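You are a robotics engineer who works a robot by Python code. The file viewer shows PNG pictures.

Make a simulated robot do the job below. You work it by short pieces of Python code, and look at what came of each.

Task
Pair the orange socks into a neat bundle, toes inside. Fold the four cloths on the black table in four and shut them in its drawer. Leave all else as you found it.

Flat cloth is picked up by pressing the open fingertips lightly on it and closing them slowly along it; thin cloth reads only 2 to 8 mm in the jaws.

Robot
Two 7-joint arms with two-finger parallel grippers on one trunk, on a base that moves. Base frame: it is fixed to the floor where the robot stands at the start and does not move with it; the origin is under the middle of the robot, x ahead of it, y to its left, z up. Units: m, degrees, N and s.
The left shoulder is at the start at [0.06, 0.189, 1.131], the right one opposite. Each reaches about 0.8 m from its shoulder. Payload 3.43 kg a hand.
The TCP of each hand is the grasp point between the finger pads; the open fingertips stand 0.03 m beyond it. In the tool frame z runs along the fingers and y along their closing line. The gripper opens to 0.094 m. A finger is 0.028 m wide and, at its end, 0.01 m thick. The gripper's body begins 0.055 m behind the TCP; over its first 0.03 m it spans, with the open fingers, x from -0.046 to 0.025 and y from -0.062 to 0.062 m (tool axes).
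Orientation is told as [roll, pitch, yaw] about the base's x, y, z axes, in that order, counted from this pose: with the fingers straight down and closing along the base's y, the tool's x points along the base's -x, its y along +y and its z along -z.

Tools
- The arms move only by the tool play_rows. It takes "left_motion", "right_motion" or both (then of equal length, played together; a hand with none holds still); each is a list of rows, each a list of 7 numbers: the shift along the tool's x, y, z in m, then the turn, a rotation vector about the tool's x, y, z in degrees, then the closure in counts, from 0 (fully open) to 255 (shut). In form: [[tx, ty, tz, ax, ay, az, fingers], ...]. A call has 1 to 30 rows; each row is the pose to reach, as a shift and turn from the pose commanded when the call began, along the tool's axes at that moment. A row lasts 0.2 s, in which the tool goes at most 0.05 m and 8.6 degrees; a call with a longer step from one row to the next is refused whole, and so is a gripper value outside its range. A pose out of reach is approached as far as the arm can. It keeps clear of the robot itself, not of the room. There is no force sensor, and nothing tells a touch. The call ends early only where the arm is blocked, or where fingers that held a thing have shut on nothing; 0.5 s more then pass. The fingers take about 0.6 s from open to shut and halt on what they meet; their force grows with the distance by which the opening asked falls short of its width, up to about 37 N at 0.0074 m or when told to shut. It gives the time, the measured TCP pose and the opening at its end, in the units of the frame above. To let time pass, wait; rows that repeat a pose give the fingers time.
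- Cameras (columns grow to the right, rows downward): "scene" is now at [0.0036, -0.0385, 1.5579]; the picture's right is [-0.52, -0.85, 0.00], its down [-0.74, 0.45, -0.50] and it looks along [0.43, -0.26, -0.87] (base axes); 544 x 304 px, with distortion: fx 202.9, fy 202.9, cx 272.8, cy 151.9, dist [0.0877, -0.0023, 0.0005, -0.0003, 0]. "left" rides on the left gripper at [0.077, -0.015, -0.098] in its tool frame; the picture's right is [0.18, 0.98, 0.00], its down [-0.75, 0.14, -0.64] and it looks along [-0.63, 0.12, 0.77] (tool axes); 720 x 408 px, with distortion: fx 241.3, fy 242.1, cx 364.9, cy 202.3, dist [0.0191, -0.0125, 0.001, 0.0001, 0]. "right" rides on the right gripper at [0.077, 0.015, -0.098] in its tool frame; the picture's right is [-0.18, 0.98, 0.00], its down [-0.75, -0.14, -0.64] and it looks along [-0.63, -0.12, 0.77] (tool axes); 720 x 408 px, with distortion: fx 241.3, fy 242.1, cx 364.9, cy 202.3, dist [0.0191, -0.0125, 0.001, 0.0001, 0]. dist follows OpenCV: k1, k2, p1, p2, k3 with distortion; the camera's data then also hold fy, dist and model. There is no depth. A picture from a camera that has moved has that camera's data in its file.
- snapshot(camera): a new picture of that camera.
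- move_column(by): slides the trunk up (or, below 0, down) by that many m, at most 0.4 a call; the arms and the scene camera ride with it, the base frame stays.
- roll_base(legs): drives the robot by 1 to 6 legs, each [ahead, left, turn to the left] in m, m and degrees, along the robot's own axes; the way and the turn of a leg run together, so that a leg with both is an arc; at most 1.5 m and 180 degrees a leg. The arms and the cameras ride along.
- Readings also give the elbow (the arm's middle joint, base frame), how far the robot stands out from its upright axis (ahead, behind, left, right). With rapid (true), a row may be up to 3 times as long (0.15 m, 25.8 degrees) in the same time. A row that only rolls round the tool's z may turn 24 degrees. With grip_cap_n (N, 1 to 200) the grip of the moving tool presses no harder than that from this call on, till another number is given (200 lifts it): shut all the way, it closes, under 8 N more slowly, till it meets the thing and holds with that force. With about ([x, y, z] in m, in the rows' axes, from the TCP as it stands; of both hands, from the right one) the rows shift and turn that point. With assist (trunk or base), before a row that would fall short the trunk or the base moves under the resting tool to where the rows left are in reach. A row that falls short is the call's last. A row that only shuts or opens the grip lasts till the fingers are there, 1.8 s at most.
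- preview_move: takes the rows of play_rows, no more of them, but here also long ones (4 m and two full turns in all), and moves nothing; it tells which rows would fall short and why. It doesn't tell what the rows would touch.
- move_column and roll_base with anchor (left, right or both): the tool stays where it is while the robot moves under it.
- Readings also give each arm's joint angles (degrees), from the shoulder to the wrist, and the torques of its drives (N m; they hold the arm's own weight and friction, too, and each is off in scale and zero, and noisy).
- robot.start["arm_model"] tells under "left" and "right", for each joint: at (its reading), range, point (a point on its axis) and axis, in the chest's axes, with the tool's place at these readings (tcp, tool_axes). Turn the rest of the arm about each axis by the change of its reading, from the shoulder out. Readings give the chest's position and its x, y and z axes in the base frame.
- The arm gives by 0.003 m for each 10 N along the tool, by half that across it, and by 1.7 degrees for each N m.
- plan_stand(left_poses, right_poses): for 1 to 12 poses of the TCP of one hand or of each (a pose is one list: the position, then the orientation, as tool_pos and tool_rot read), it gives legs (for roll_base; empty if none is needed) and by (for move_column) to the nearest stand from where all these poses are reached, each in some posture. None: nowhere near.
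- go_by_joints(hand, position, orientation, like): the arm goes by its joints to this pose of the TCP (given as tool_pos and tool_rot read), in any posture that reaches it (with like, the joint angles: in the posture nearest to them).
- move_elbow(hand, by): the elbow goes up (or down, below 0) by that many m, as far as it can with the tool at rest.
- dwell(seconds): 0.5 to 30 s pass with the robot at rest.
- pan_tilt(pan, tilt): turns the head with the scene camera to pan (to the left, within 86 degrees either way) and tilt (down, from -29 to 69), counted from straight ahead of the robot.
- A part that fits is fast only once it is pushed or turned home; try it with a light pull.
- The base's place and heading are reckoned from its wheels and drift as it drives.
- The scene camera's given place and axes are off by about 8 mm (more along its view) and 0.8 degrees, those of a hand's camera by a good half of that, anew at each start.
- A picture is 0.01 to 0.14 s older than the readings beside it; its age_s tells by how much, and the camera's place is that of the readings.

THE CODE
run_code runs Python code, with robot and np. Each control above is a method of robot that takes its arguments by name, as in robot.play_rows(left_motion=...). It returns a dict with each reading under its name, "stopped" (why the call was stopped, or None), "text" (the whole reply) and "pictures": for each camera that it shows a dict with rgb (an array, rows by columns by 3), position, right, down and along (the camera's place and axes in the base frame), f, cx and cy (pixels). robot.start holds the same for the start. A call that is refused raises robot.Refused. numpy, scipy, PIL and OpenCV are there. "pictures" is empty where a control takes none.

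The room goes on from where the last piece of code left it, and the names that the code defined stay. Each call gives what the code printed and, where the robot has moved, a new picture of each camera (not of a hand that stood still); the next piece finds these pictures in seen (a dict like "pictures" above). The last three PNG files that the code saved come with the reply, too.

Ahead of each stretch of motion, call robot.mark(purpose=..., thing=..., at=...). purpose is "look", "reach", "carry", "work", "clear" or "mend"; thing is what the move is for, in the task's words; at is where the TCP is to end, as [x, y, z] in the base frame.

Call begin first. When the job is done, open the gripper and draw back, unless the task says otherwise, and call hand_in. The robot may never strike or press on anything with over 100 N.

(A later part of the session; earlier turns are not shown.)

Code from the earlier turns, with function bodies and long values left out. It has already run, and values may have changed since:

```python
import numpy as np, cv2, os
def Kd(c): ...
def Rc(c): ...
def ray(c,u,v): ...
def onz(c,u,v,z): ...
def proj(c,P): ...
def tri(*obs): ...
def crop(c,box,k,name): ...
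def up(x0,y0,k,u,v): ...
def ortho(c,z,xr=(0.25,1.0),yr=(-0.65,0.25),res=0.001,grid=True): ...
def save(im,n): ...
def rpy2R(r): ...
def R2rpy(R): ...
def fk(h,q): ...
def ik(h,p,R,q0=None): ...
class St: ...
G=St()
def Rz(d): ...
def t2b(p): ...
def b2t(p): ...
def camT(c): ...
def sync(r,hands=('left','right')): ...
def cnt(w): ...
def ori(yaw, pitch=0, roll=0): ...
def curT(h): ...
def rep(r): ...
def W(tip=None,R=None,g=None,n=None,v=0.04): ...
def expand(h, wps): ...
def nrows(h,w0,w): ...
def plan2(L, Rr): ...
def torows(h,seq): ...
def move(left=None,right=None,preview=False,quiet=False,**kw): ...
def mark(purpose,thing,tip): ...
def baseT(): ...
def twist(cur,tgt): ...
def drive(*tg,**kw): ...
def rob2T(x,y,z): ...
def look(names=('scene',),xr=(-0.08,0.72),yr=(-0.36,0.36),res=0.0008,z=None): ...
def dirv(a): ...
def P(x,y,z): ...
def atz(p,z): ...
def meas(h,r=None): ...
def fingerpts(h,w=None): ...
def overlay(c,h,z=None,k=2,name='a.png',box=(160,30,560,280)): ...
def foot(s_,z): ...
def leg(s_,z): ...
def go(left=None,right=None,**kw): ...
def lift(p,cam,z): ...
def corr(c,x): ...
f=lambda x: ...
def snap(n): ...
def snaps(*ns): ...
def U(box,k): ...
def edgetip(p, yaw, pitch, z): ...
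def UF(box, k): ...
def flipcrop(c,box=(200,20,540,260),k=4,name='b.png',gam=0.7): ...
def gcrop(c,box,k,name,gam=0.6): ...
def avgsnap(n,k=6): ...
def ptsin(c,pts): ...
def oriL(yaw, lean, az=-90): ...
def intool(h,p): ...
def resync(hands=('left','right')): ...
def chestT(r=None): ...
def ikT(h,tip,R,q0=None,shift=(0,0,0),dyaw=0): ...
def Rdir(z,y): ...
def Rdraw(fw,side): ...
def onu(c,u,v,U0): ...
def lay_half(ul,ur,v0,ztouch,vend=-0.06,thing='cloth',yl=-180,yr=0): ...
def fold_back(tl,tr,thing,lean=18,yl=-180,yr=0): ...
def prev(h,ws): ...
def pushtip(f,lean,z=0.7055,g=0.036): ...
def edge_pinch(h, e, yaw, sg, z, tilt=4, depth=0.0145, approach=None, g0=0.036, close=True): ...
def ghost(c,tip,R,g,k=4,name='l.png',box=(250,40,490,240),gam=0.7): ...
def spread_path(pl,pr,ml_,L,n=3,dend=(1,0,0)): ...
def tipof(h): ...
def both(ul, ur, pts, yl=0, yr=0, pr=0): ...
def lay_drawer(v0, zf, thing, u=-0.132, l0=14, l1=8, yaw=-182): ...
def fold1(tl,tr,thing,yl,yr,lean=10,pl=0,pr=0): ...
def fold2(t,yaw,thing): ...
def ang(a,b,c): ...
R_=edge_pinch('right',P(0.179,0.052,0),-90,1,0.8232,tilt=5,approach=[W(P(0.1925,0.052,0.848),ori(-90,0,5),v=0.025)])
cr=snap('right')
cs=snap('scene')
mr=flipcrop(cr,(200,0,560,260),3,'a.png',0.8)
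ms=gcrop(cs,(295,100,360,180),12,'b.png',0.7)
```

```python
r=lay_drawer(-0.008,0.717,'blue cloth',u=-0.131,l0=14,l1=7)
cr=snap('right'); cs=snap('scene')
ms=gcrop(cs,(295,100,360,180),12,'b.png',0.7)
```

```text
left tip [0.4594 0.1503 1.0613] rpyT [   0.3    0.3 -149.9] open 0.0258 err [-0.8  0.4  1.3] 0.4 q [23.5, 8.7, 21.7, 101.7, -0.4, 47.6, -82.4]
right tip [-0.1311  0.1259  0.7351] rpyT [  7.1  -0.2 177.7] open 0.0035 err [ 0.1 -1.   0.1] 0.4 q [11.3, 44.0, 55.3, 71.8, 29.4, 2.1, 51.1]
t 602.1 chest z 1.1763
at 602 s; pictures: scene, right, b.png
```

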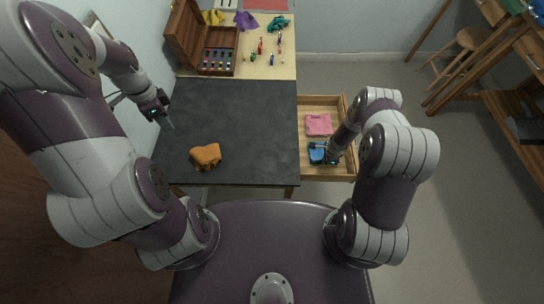

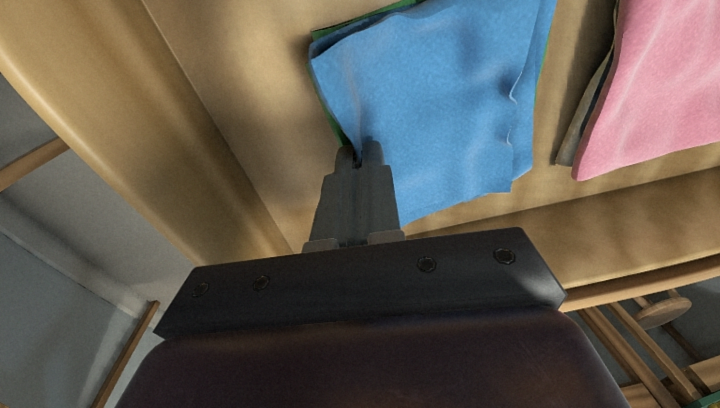

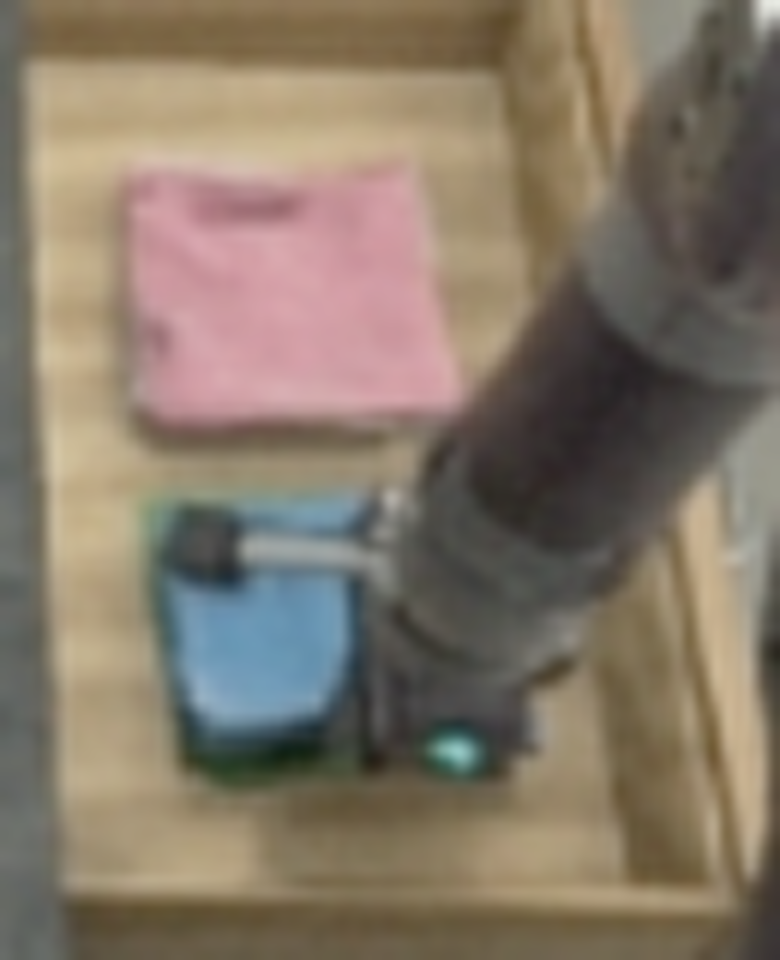

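```python
mark('clear','blue cloth',P(-0.16,0.08,0.90))
ws=[W(P(-0.131,0.138,0.735),ori(-182,0,5),g=0.026,n=3),W(P(-0.131,0.146,0.745),ori(-182,0,2),v=0.01),W(P(-0.135,0.138,0.81),ori(-182,0,0),v=0.025),W(P(-0.17,0.08,0.90),ori(-180,0,0),v=0.035)]
r=go(right=ws)
cr=snap('right'); cs=snap('scene')
ms=gcrop(cs,(295,90,370,190),10,'b.png',0.7)
save(ortho(cr,0.722,(-0.3,0.02),(-0.26,0.24),0.0004),'c.png')
print(G.handle)
```

```text
left tip [0.4592 0.1503 1.0613] rpyT [   0.3    0.3 -149.9] open 0.0258 err [-1.   0.3  1.3] 0.4 q [23.5, 8.7, 21.7, 101.7, -0.4, 47.6, -82.5]
right tip [-0.1703  0.08    0.9001] rpyT [  0.2   0.  179.5] open 0.0265 err [-0.3  0.1  0.1] 0.5 q [14.7, 50.1, -2.5, 104.7, 0.1, 27.3, 75.1]
t 605.5 chest z 1.1763
(array([-0.293 , -0.0093,  0.7259]), array([[ 0.481 ,  0.5446,  0.687 ],
       [ 0.8192,  0.    , -0.5736],
       [-0.3124,  0.8387, -0.4461]]))
at 605 s; pictures: scene, right, b.png, c.png
```

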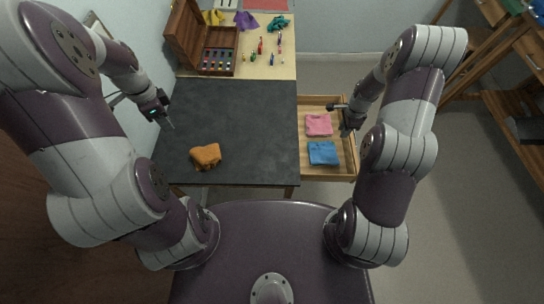

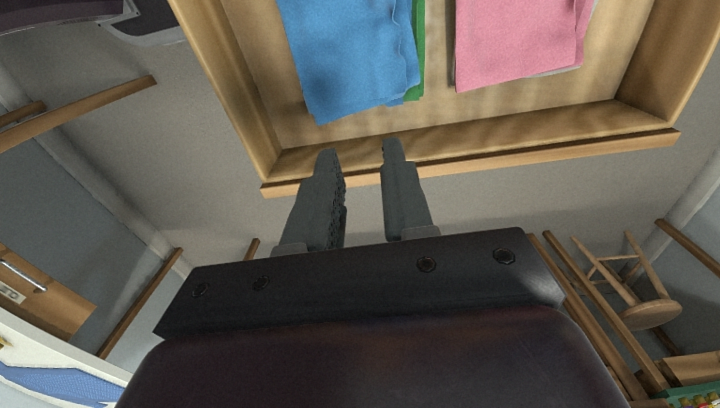

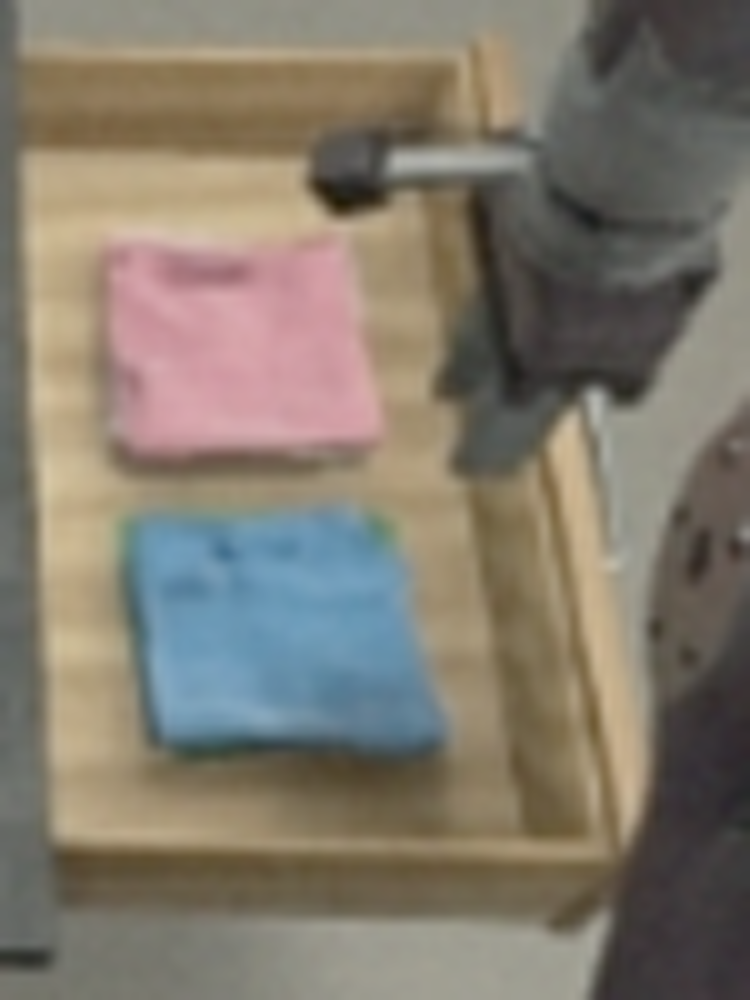

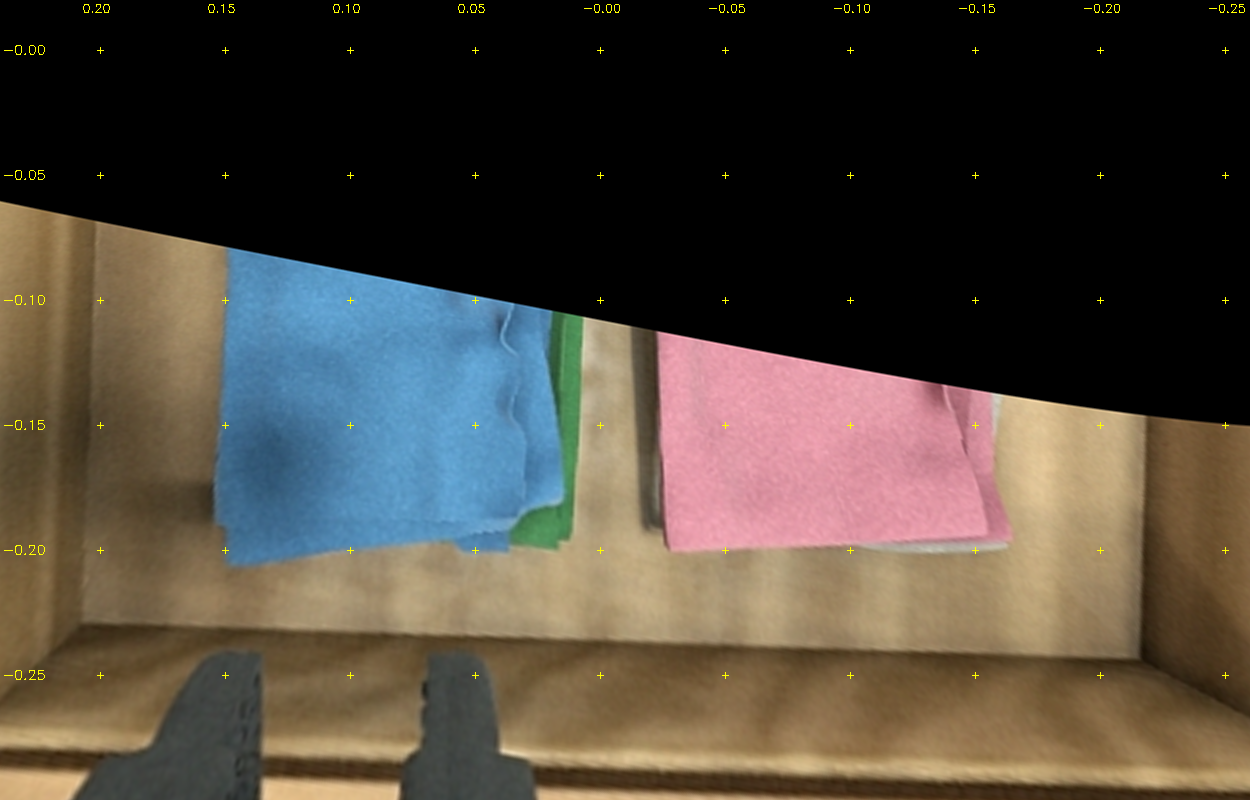

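```python
rs=[c for c in G.hist if c['name']=='right']
c0=rs[-3]; print(c0['position'],cr['position'])
a=cv2.resize(c0['rgb'][135:195,490:560],None,fx=10,fy=10,interpolation=cv2.INTER_CUBIC); b=cv2.resize(cr['rgb'][105:165,630:700],None,fx=10,fy=10,interpolation=cv2.INTER_CUBIC)
c=cv2.resize(c0['rgb'][240:300,150:220],None,fx=10,fy=10,interpolation=cv2.INTER_CUBIC); d=cv2.resize(cr['rgb'][160:220,240:310],None,fx=10,fy=10,interpolation=cv2.INTER_CUBIC)
save(np.vstack([np.hstack([a,b]),np.hstack([c,d])]),'a.png')
```

```text
[-0.0527  0.0008  1.0137] [-0.0942  0.0649  1.0287]
at 605 s; pictures: a.png
```

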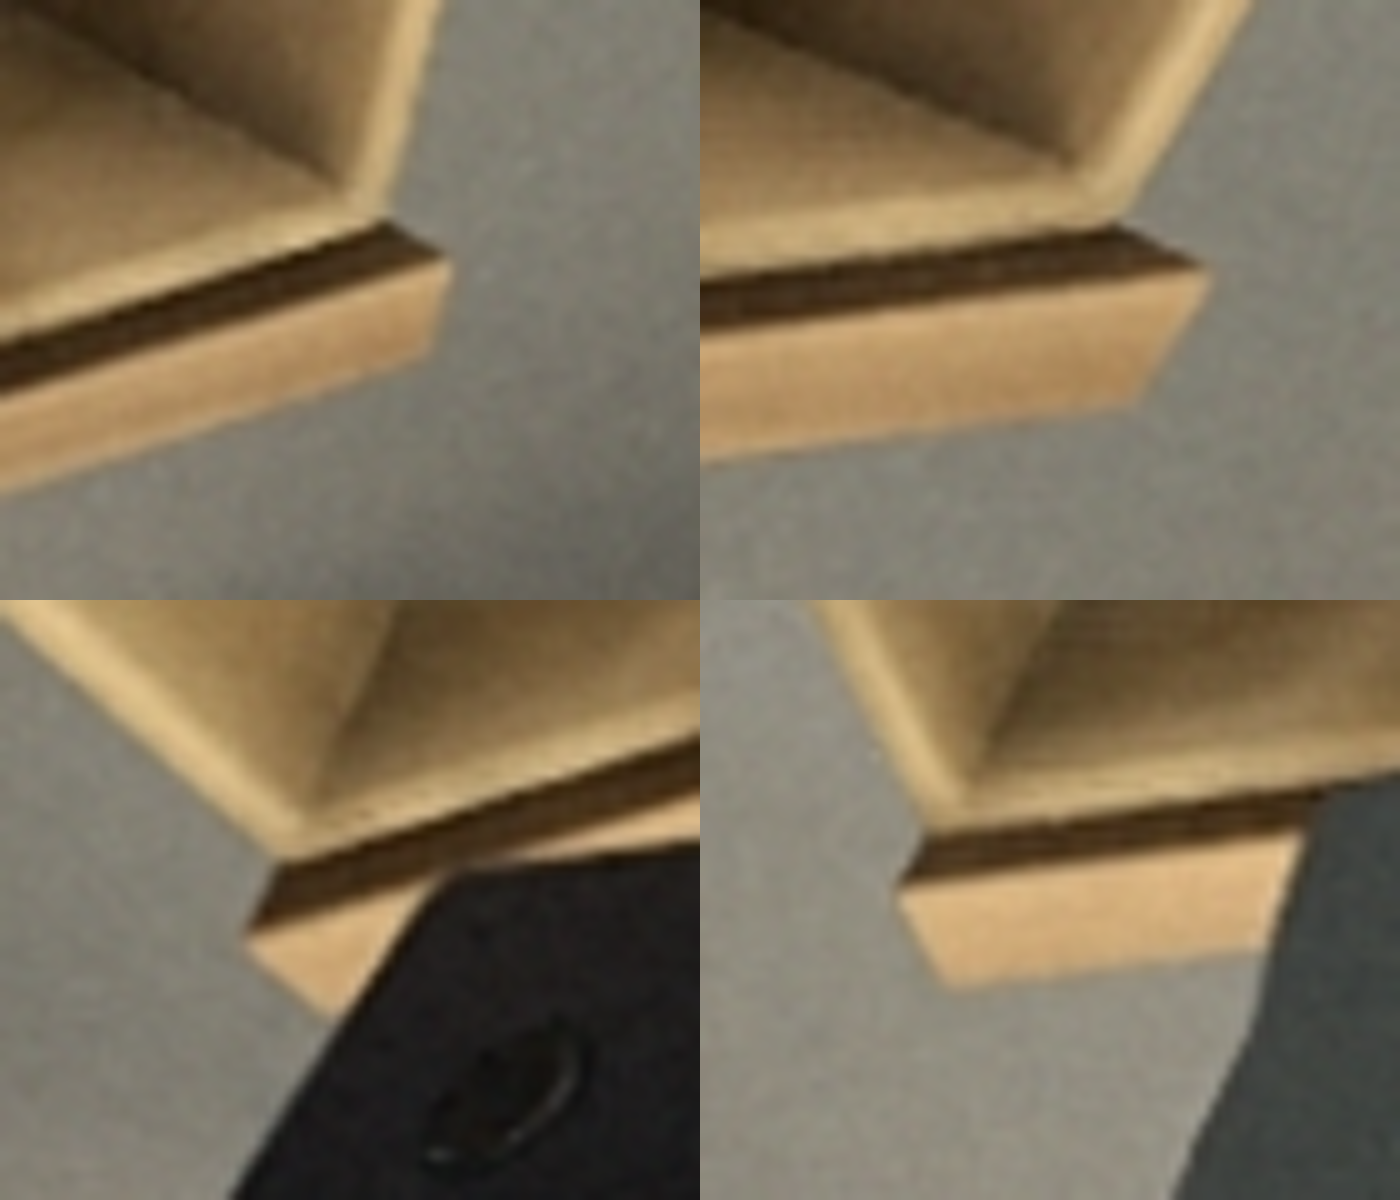

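```python
def pp(x0,y0,x,y): return (x0+(x+0.5)/10-0.5,y0+(y+0.5)/10-0.5)
print('far in',tri((c0,*pp(490,135,452,260)),(cr,*pp(630,105,512,267)),(cs,*ms(478,36))))
print('far in',tri((c0,*pp(490,135,452,260)),(cr,*pp(630,105,512,267))))
print('far out',tri((c0,*pp(490,135,430,355)),(cr,*pp(630,105,437,405))))
print('near in',tri((c0,*pp(150,240,243,338)),(cr,*pp(240,160,197,288))))
for z in (0.785,0.795): print(z,onz(cr,*pp(240,160,247,392),z),onz(cr,*pp(630,105,437,405),z))
for vv in (0.06,0.08):
  for le0,le1 in ((10,32),(15,35),(5,30)):
    ws=[W(P(-0.29,vv+0.01,0.86),ori(-181,-le0,6)),W(P(-0.305,vv,0.765),ori(-182,-le0,10)),W(P(-0.15,vv-0.006,0.765),ori(-182,-(le0+le1)/2,10)),W(P(0.0,vv-0.012,0.765),ori(-182,-le1,10))]
    print(vv,le0,le1,prev('right',ws)[:200])
```

```text
far in (array([-0.2636, -0.2438,  0.7876]), [0.0006, 0.0019, 0.0016])
far in (array([-0.2579, -0.2369,  0.7939]), [0.0006, 0.0006])
far out (array([-0.2753, -0.2402,  0.7917]), [0.0002, 0.0002])
near in (array([-0.2453,  0.2261,  0.7879]), [0.0003, 0.0003])
0.785 [-0.2636  0.2296  0.785 ] [-0.2802 -0.2485  0.785 ]
0.795 [-0.2567  0.2229  0.795 ] [-0.2726 -0.2356  0.795 ]
0.06 10 32 every row is in reach
0.06 15 35 every row is in reach
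0.06 5 30 every row is in reach
0.08 10 32 every row is in reach
0.08 15 35 every row is in reach
0.08 5 30 every row is in reach
at 605 s; pictures: scene
```

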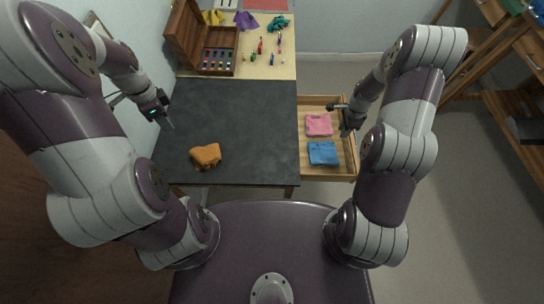

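```python
print([onz(cs,*ms(*p),0.732) for p in ((595,392),(618,565))])
for vv in (0.105,):
  for le0,le1,ro in ((15,40,8),(20,42,8),(15,40,0),(25,42,5)):
    ws=[W(P(-0.28,vv,0.87),ori(-181,-le0/2,ro/2),g=0),W(P(-0.305,vv,0.81),ori(-182,-le0,ro)),W(P(-0.298,vv,0.738),ori(-182,-le0,ro)),W(P(-0.15,vv-0.006,0.737),ori(-182,-(le0+le1)/2,ro)),W(P(0.012,vv-0.012,0.736),ori(-182,-le1,ro))]
    print(vv,le0,le1,ro,prev('right',ws)[:200])
```

```text
[array([-0.311 , -0.0513,  0.732 ]), array([-0.3021,  0.0514,  0.732 ])]
0.105 15 40 8 every row is in reach
0.105 20 42 8 every row is in reach
0.105 15 40 0 every row is in reach
0.105 25 42 5 every row is in reach
(h, tip, R, q0=None, shift=(0, 0, 0), dyaw=0)
at 605 s; pictures: scene
```

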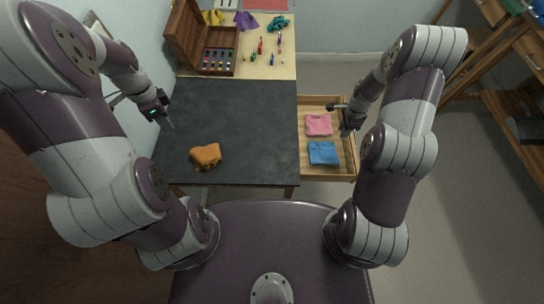

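```python
vv=0.098
mark('reach','drawer',P(-0.285,vv,0.738))
r=go(right=[W(P(-0.27,vv,0.875),ori(-181,-10,4),g=0.008,v=0.035),W(P(-0.303,vv,0.815),ori(-182,-18,7),g=0,v=0.03),W(P(-0.296,vv,0.752),ori(-182,-20,7),v=0.025),W(P(-0.283,vv,0.738),v=0.012)],quiet=True)
mark('work','drawer',P(0.011,vv-0.012,0.736))
r=go(right=[W(P(-0.262,vv-0.001,0.738),ori(-182,-21,7),v=0.008),W(P(-0.15,vv-0.006,0.737),ori(-182,-31,7),v=0.019),W(P(-0.04,vv-0.010,0.736),ori(-182,-41,7),v=0.019),W(P(-0.004,vv-0.012,0.736),ori(-182,-42,7),v=0.008)])
cr=snap('right'); cs=snap('scene')
ms=gcrop(cs,(270,70,350,200),8,'b.png',0.7)
save(cv2.resize(cr['rgb'],None,fx=2,fy=2,interpolation=cv2.INTER_CUBIC),'a.png')
print(r['right_joint torques'])
```

```text
left tip [0.4585 0.1503 1.0614] rpyT [   0.3    0.4 -149.9] open 0.0258 err [-1.8  0.3  1.4] 0.5 q [23.5, 8.7, 21.7, 101.7, -0.4, 47.6, -82.5]
right tip [-0.0072  0.0844  0.7359] rpyT [  7.5  41.6 178. ] open 0.0 err [-3.  -1.3 -0. ] 0.6 q [14.8, 76.0, 15.5, 81.6, 80.6, 42.8, 1.4]
t 612.7 chest z 1.1765
[-2.93, -13.99, -6.51, -0.62, 0.02, 1.97, 0.0]
at 613 s; pictures: scene, right, b.png, a.png
```

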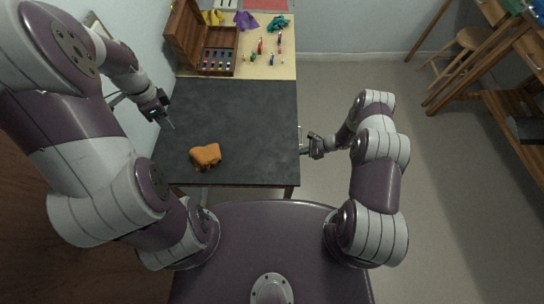

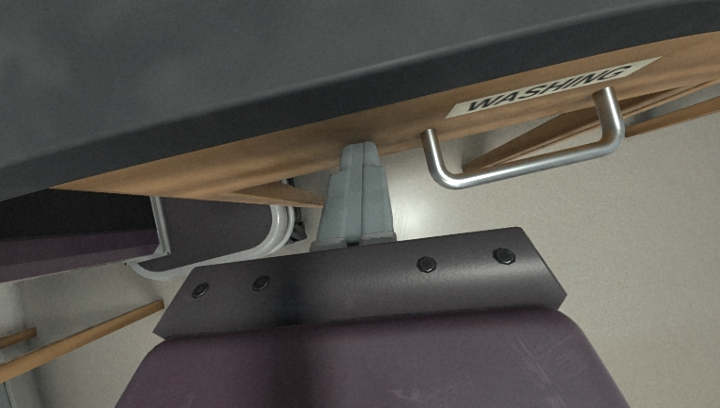

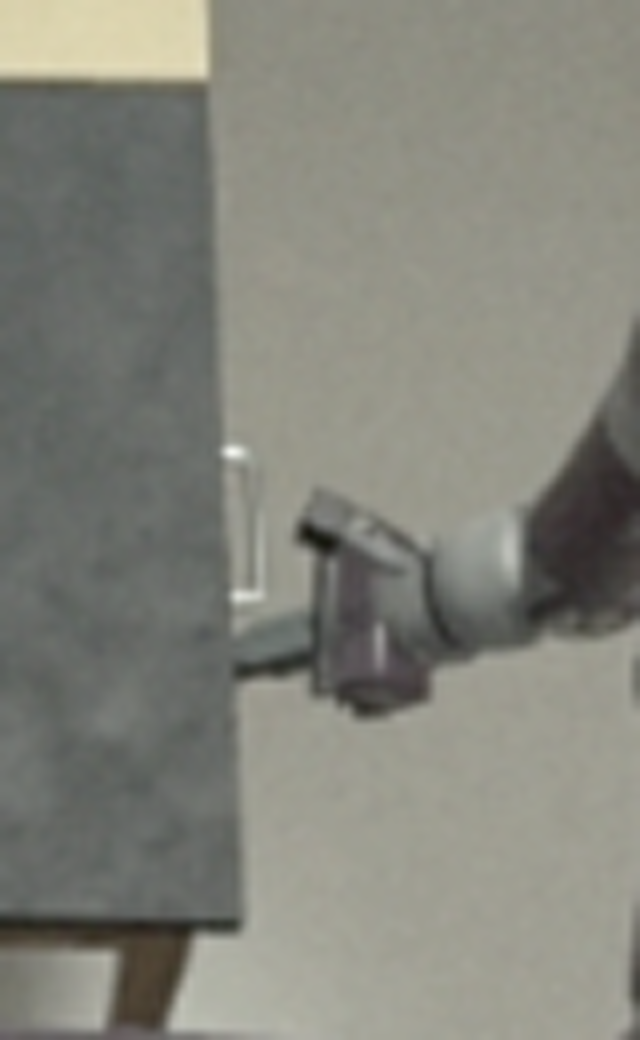

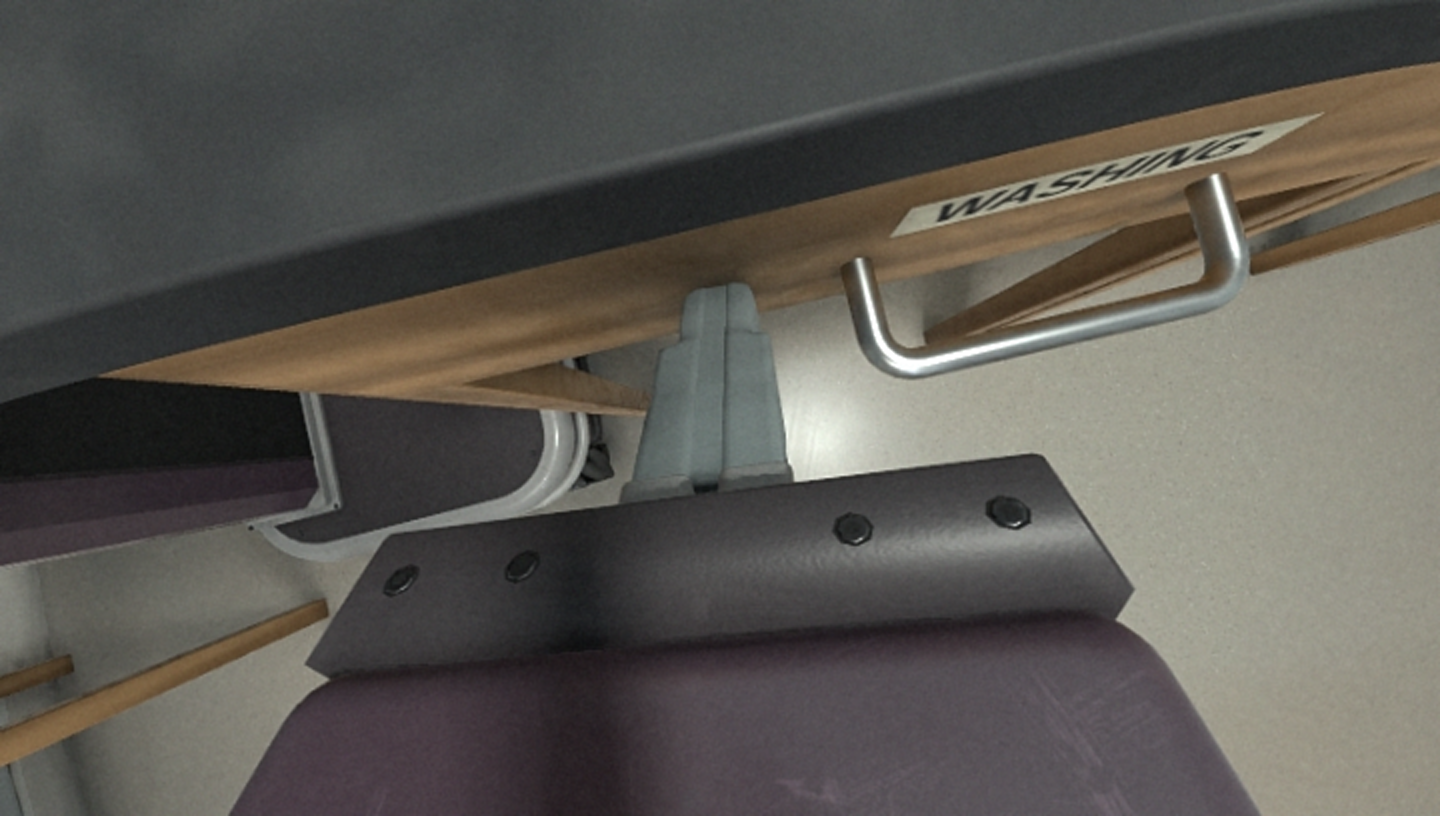

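```python
print(tri((cr,895/2,368/2),(cs,*ms(260,596))),tri((cr,1237/2,282/2),(cs,*ms(252,452))))
for z in (0.728,0.732): print(z,onz(cr,1070/2,328/2,z),onz(cr,857/2,262/2,z),onz(cr,1207/2,180/2,z),onz(cs,*ms(256,524),z))
# earlier scene pictures from this stand with the drawer shut / open
for i,c in enumerate(G.hist):
    if c['name']=='scene' and np.linalg.norm(np.array(c['position'])[:2]-np.array(cs['position'])[:2])<0.03:
        print(i,np.round(c['position'],3),end=' | ')
```

```text
(array([-0.0328,  0.0407,  0.7415]), [0.0012, 0.0012]) (array([-0.0353, -0.066 ,  0.7392]), [0.0027, 0.0027])
0.728 [-0.0336 -0.021   0.728 ] [0.0046 0.038  0.728 ] [ 0.0008 -0.076   0.728 ] [-0.0378 -0.0196  0.728 ]
0.732 [-0.0337 -0.0182  0.732 ] [0.0036 0.0393 0.732 ] [-0.0002 -0.0718  0.732 ] [-0.0371 -0.0171  0.732 ]
74 [0.126 0.541 1.518] | 78 [0.127 0.545 1.519] | 79 [0.127 0.543 1.519] | 80 [0.128 0.541 1.518] | 83 [0.128 0.541 1.518] | 86 [0.128 0.542 1.518] | 89 [0.128 0.541 1.518] | 92 [0.128 0.541 1.518] | 95 [0.127 0.541 1.609] | 98 [0.127 0.543 1.609] | 101 [0.127 0.543 1.609] | 104 [0.127 0.541 1.609] | 107 [0.127 0.542 1.609] | 110 [0.127 0.541 1.612] | 113 [0.128 0.541 1.612] | 116 [0.128 0.542 1.612] | 119 [0.127 0.54  1.612] | 122 [0.127 0.54  1.612] | 124 [0.126 0.541 1.614] | 126 [0.126 0.541 1.614] | 128 [0.126 0.541 1.614] | 130 [0.126 0.54  1.614] | 132 [0.126 0.54  1.614] | 134 [0.126 0.54  1.613] | 137 [0.127 0.54  1.613] | 139 [0.126 0.54  1.613] | 141 [0.127 0.541 1.614] | 143 [0.126 0.54  1.614] | 146 [0.126 0.54  1.614] | 147 [0.126 0.54  1.614] | 148 [0.126 0.54  1.614] | 149 [0.126 0.54  1.614] | 150 [0.126 0.54  1.613] | 152 [0.127 0.541 1.612] | 154 [0.127 0.541 1.612] | 156 [0.127 0.54  1.612] | 162 [0.126 0.541 1.614] | 165 [0.126 0.541 1.613] | 168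 [0.127 0.542 1.615] | 173 [0.127 0.542 1.615] | 176 [0.127 0.54  1.615] | 179 [0.127 0.539 1.615] | 184 [0.127 0.543 1.612] | 187 [0.127 0.541 1.61 ] | 192 [0.128 0.541 1.61 ] | 194 [0.129 0.541 1.61 ] | 196 [0.128 0.541 1.61 ] | 199 [0.127 0.54  1.61 ] | 201 [0.127 0.541 1.61 ] | 204 [0.127 0.541 1.61 ] | 209 [0.128 0.541 1.617] | 212 [0.127 0.542 1.617] | 215 [0.126 0.542 1.616] | 222 [0.127 0.543 1.62 ] | 225 [0.127 0.543 1.624] | 228 [0.127 0.54  1.624] | 231 [0.127 0.539 1.624] | 234 [0.127 0.542 1.625] | 237 [0.127 0.541 1.615] | 242 [0.128 0.54  1.615] | 244 [0.128 0.541 1.615] | 246 [0.129 0.54  1.615] | 249 [0.127 0.539 1.615] | 251 [0.127 0.539 1.615] | 253 [0.127 0.539 1.615] | 256 [0.128 0.54  1.615] | 258 [0.126 0.541 1.616] | 263 [0.127 0.542 1.616] | 266 [0.126 0.542 1.616] | 269 [0.127 0.542 1.616] | 272 [0.126 0.542 1.616] | 275 [0.126 0.542 1.618] | 277 [0.126 0.542 1.618] | 279 [0.127 0.542 1.617] | 281 [0.127 0.541 1.617] | 284 [0.127 0.541 1.617] | 287 [0.127 0.541 1.617] | 289 [0.127 0.541 1.617] | 291 [0.127 0.541 1.617] | 293 [0.127 0.542 1.617] | 296 [0.127 0.539 1.617] | 299 [0.127 0.543 1.617] | 302 [0.127 0.539 1.617] | 305 [0.127 0.539 1.617] | 308 [0.127 0.541 1.62 ] | 311 [0.127 0.542 1.62 ] | 316 [0.127 0.541 1.62 ] | 319 [0.127 0.54  1.62 ] | 322 [0.127 0.541 1.62 ] | 326 [0.129 0.541 1.62 ] | 329 [0.129 0.541 1.62 ] | 331 [0.128 0.541 1.62 ] | 334 [0.127 0.541 1.623] | 336 [0.127 0.541 1.623] | 338 [0.127 0.541 1.623] | 340 [0.126 0.541 1.623] |
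at 613 s; pictures: none, as the robot has not moved
```

```python
r=go(right=[W(P(0.0125,vv-0.0125,0.736),v=0.004)])
cr2=snap('right'); cs2=snap('scene')
print(r['right_joint torques'])
save(cv2.resize(cr2['rgb'],None,fx=2,fy=2,interpolation=cv2.INTER_CUBIC),'a.png')
ms=gcrop(cs2,(270,70,350,200),8,'b.png',0.7)
```

```text
left tip [0.4575 0.1502 1.0617] rpyT [   0.3    0.4 -149.9] open 0.0258 err [-2.7  0.2  1.7] 0.5 q [23.5, 8.7, 21.7, 101.7, -0.4, 47.6, -82.5]
right tip [0.0081 0.0836 0.7358] rpyT [  7.5  41.6 177.9] open 0.0 err [-4.2 -1.6 -0.1] 0.7 q [12.4, 75.4, 16.4, 82.0, 83.6, 42.4, 0.7]
t 614.1 chest z 1.1761
[-4.34, -14.66, -6.22, -0.27, 0.06, 2.59, -0.04]
at 614 s; pictures: scene, right, a.png, b.png
```

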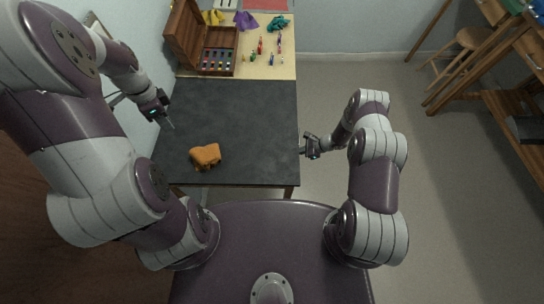

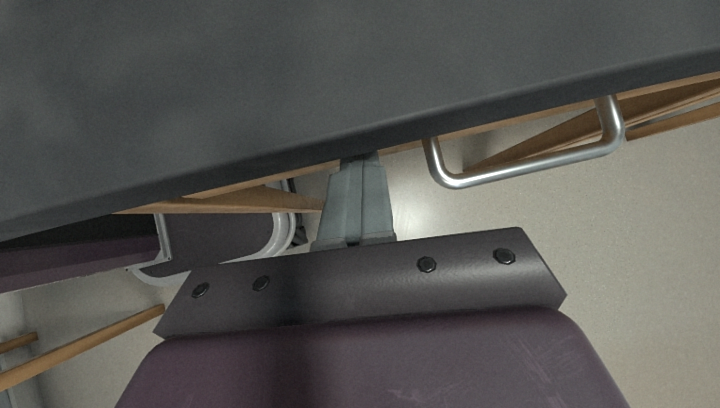

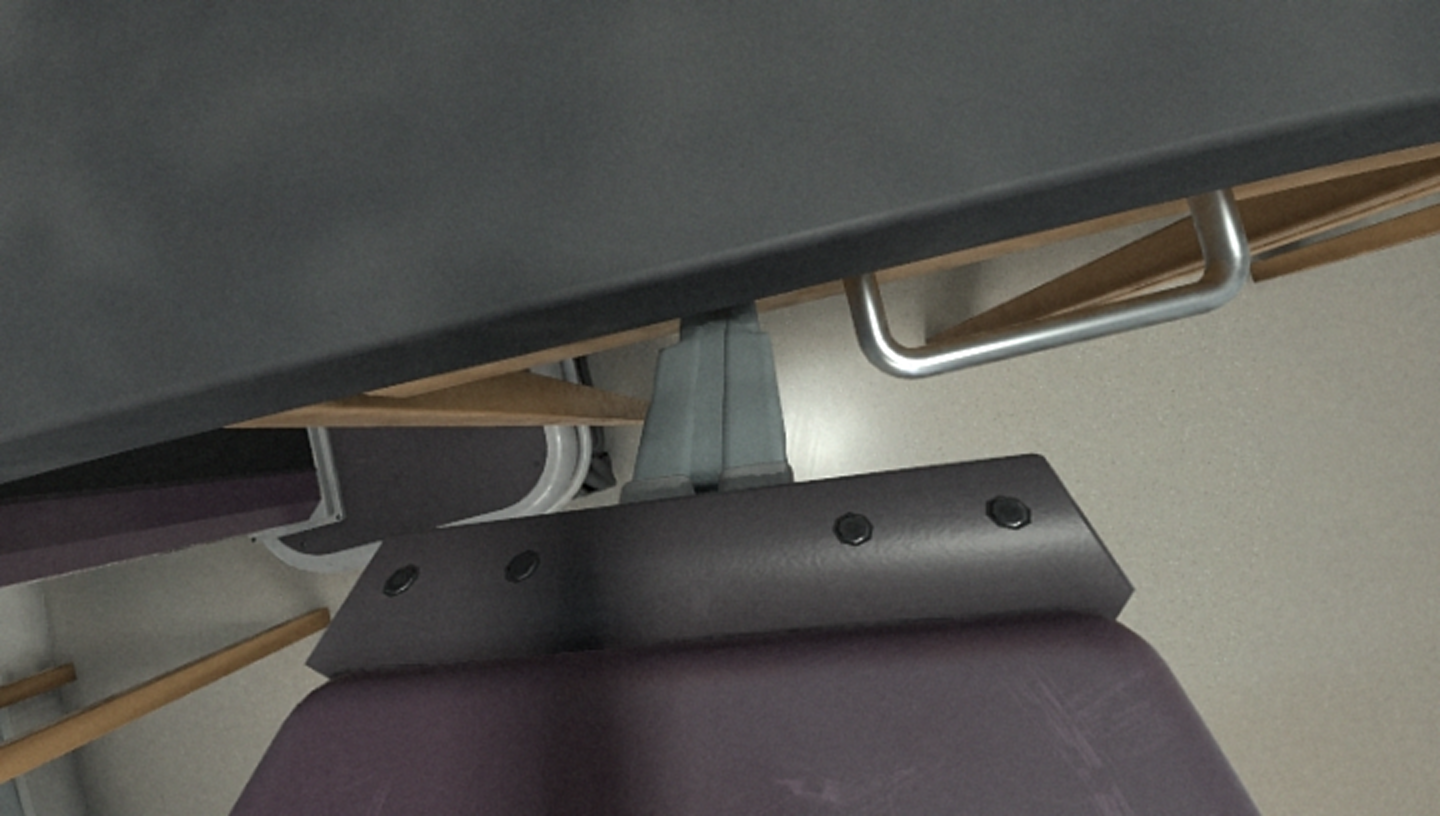

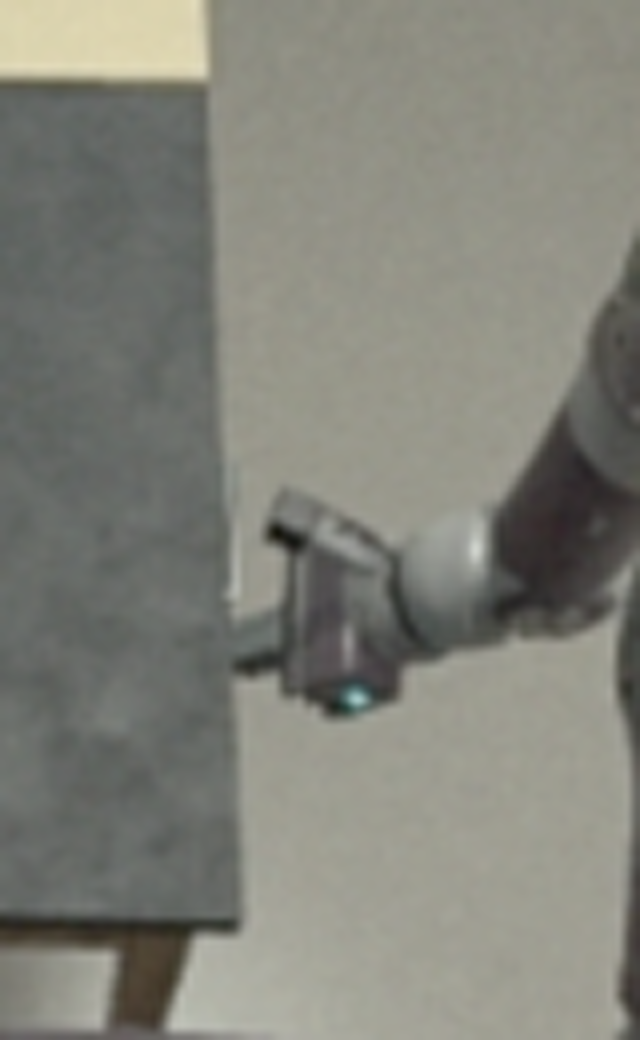

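```python
print(onz(cr2,1070/2,328/2,0.73))
ims=[ortho(G.hist[i],0.73,(-0.1,0.1),(-0.15,0.15),0.0005) for i in (74,78)]+[ortho(cs2,0.73,(-0.1,0.1),(-0.15,0.15),0.0005)]
save(np.vstack(ims),'a.png')
print([(i,G.hist[i]['name'],np.round(G.hist[i]['position'],3)) for i in range(70,84)])
```

```text
[-0.0182 -0.0202  0.73  ]
[(70, 'right', array([-0.003,  0.186,  0.924])), (71, 'scene', array([0.254, 0.543, 1.598])), (72, 'left', array([0.455, 0.171, 1.097])), (73, 'right', array([0.021, 0.217, 0.934])), (74, 'scene', array([0.126, 0.541, 1.518])), (75, 'left', array([0.399, 0.204, 1.09 ])), (76, 'right', array([-0.082,  0.146,  0.8  ])), (77, 'right', array([-0.052,  0.115,  0.771])), (78, 'scene', array([0.127, 0.545, 1.519])), (79, 'scene', array([0.127, 0.543, 1.519])), (80, 'scene', array([0.128, 0.541, 1.518])), (81, 'left', array([0.4  , 0.205, 1.09 ])), (82, 'right', array([0.208, 0.135, 1.027])), (83, 'scene', array([0.128, 0.541, 1.518]))]
at 614 s; pictures: a.png
```

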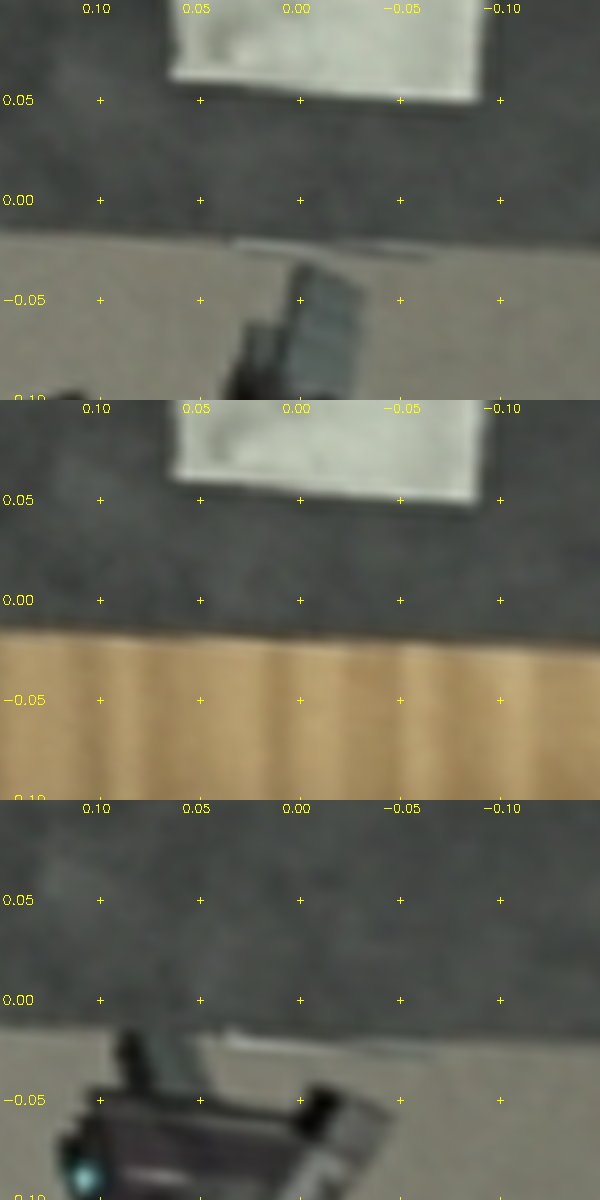

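```python
mark('clear','drawer',P(-0.14,0.13,0.95))
r=go(right=[W(P(-0.03,vv-0.01,0.742),ori(-182,-41,7),v=0.02),W(P(-0.09,0.10,0.80),ori(-181,-32,6),g=0.04,v=0.03),W(P(-0.14,0.13,0.95),ori(-178,-15,6),g=0.09,v=0.04)],
     left=[W(P(0.46,0.15,1.06),g=0.09,n=8)])
cr=snap('right'); cs=snap('scene'); cl=snap('left')
save(ortho(cs,0.73,(-0.1,0.1),(-0.15,0.15),0.0005),'c.png')
flipcrop(cl,(260,20,420,180),6,'a.png',0.7)
save(cv2.resize(cs['rgb'][:220,130:400],None,fx=4,fy=4,interpolation=cv2.INTER_CUBIC),'b.png')
```

```text
left tip [0.4592 0.1504 1.0613] rpyT [   0.2    0.3 -149.9] open 0.0897 err [-0.9  0.4  1.3] 0.4 q [23.5, 8.8, 21.7, 101.6, -0.5, 47.7, -82.4]
right tip [-0.1406  0.13    0.9503] rpyT [   6.3   14.8 -178.3] open 0.0897 err [-0.5  0.2  0.3] 0.5 q [22.5, 33.5, 6.4, 115.5, 34.4, 29.4, 35.1]
t 616.7 chest z 1.1761
at 617 s; pictures: scene, right, left, c.png, a.png, b.png
```

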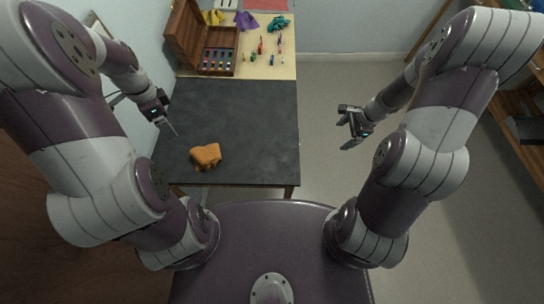

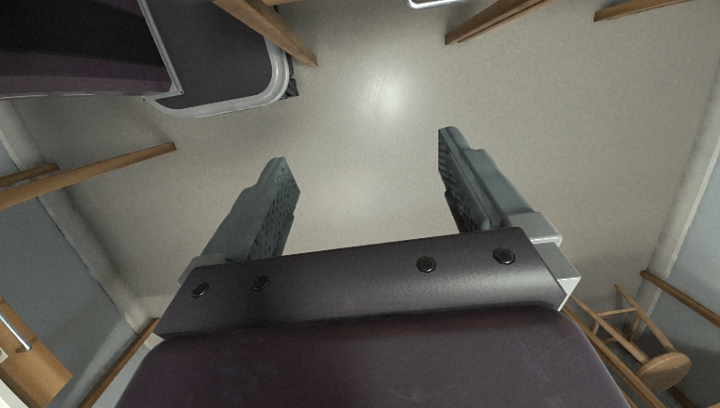

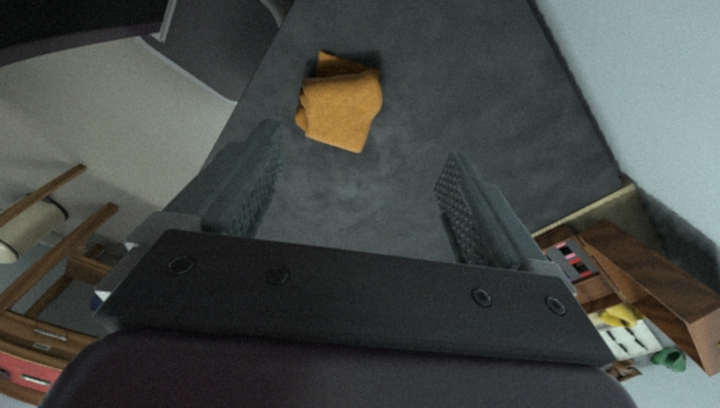

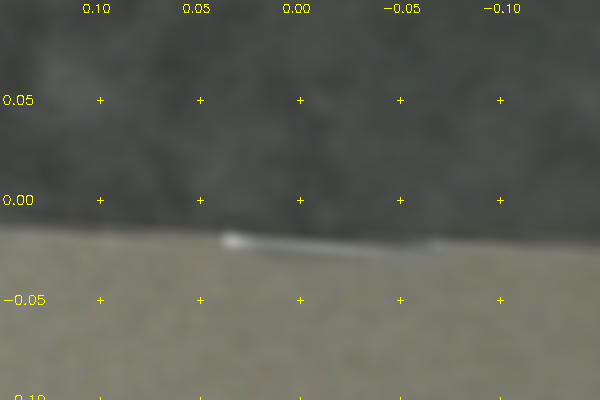

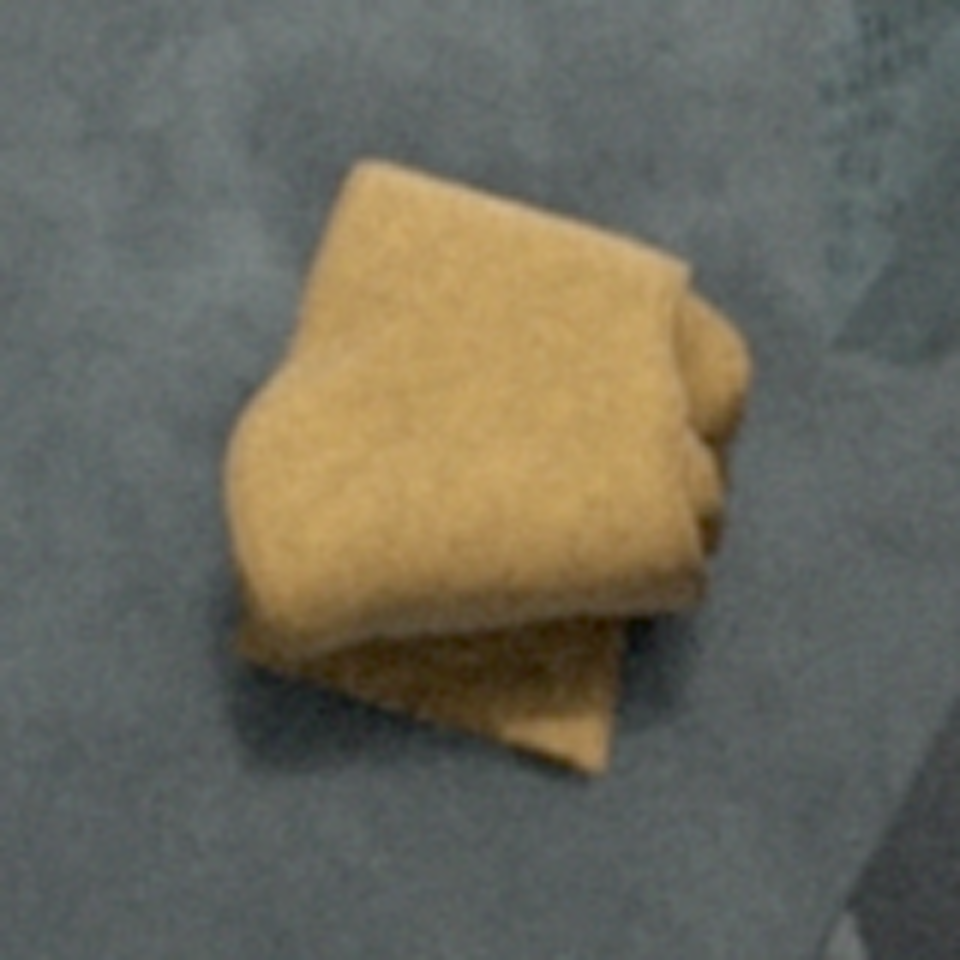

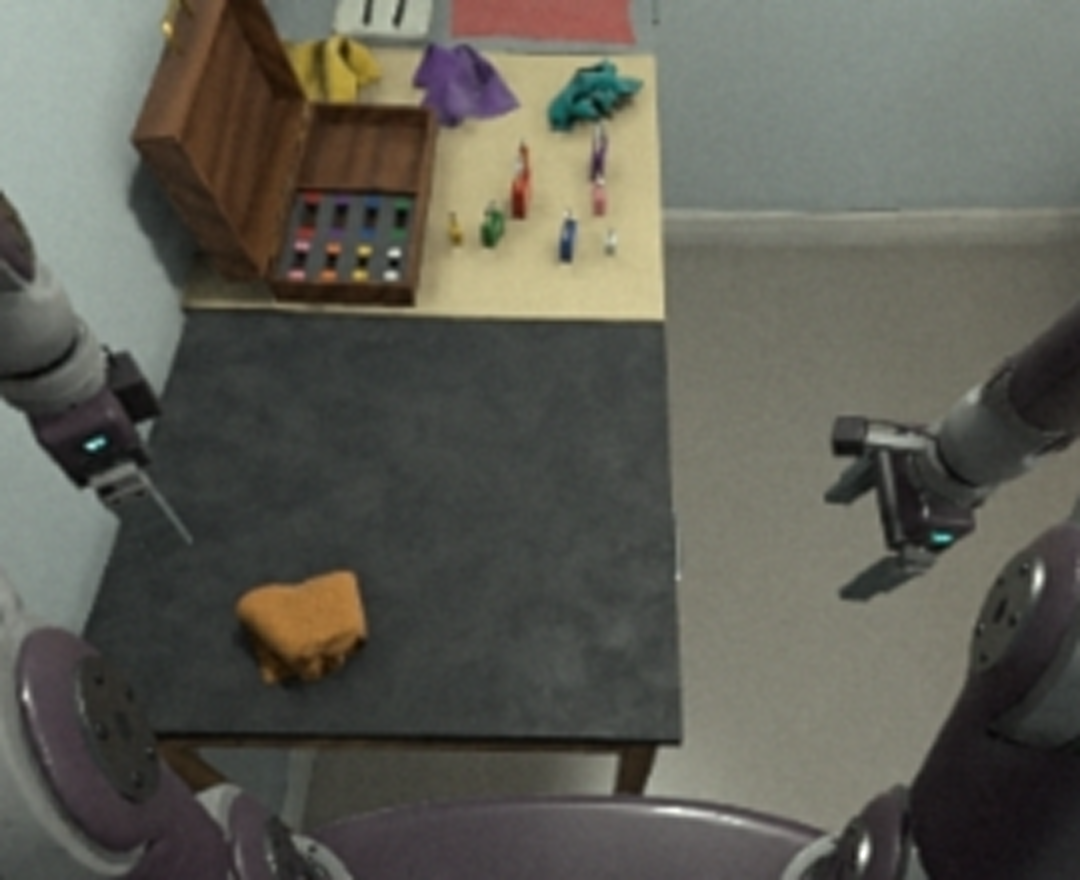

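```python
sc=[i for i,c in enumerate(G.hist) if c['name']=='scene']
print(sc[:8])
ims=[ortho(c,0.825,(-0.05,0.7),(-0.95,0.3),0.0014,grid=False) for c in (G.hist[sc[0]],G.hist[83],cs)]
save(np.vstack(ims),'a.png')
```

```text
[0, 4, 7, 10, 12, 15, 17, 20]
at 617 s; pictures: a.png
```

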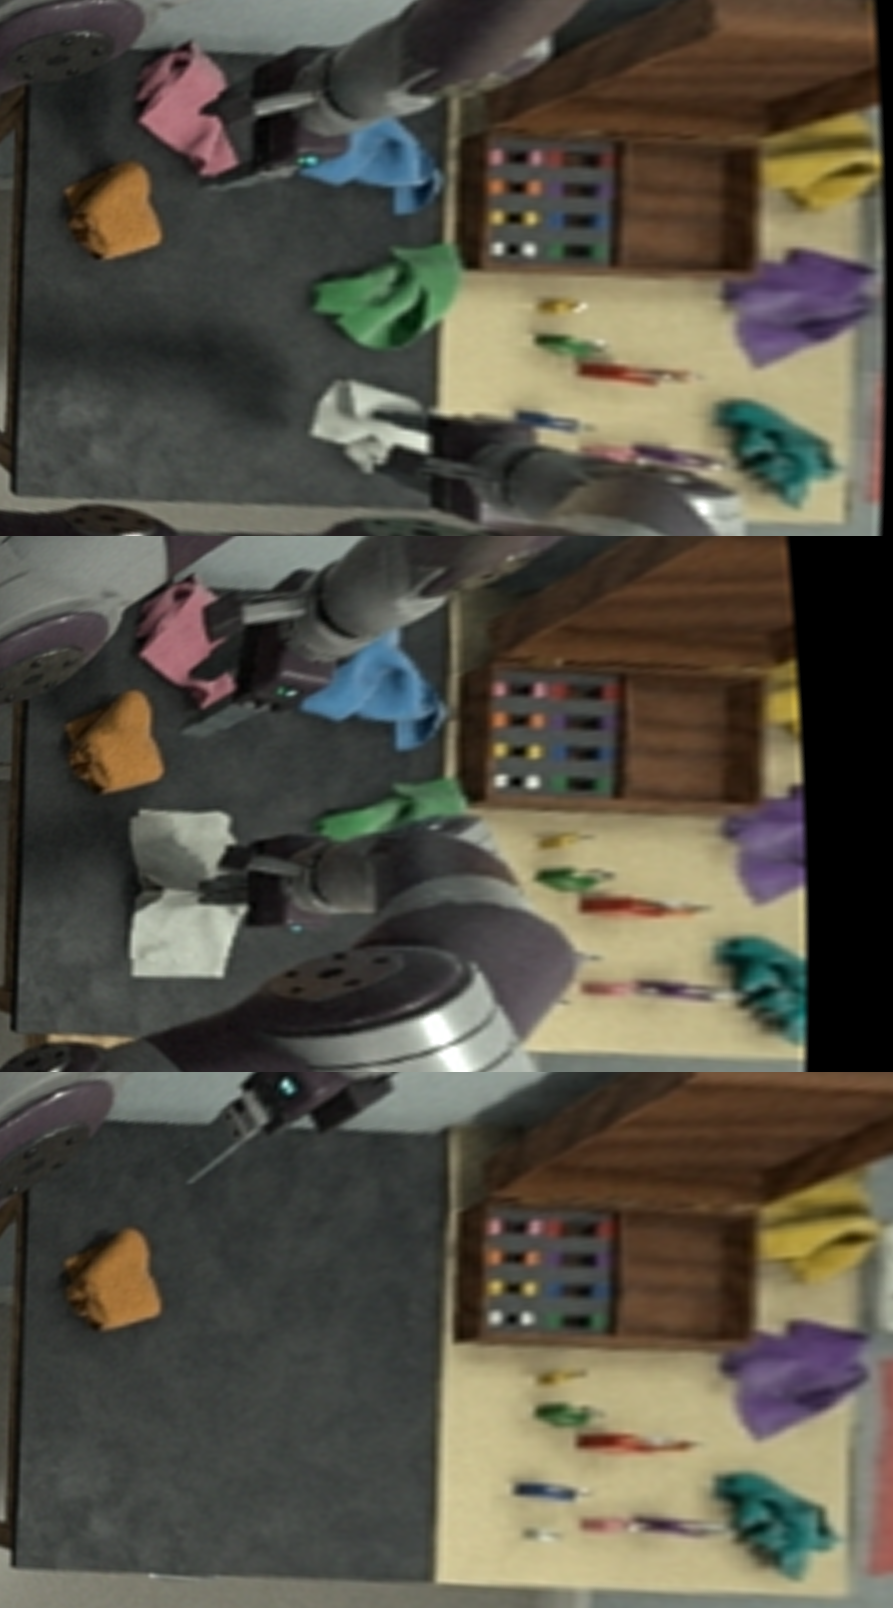

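Request:
hand_in()

```text
Handed in.
```

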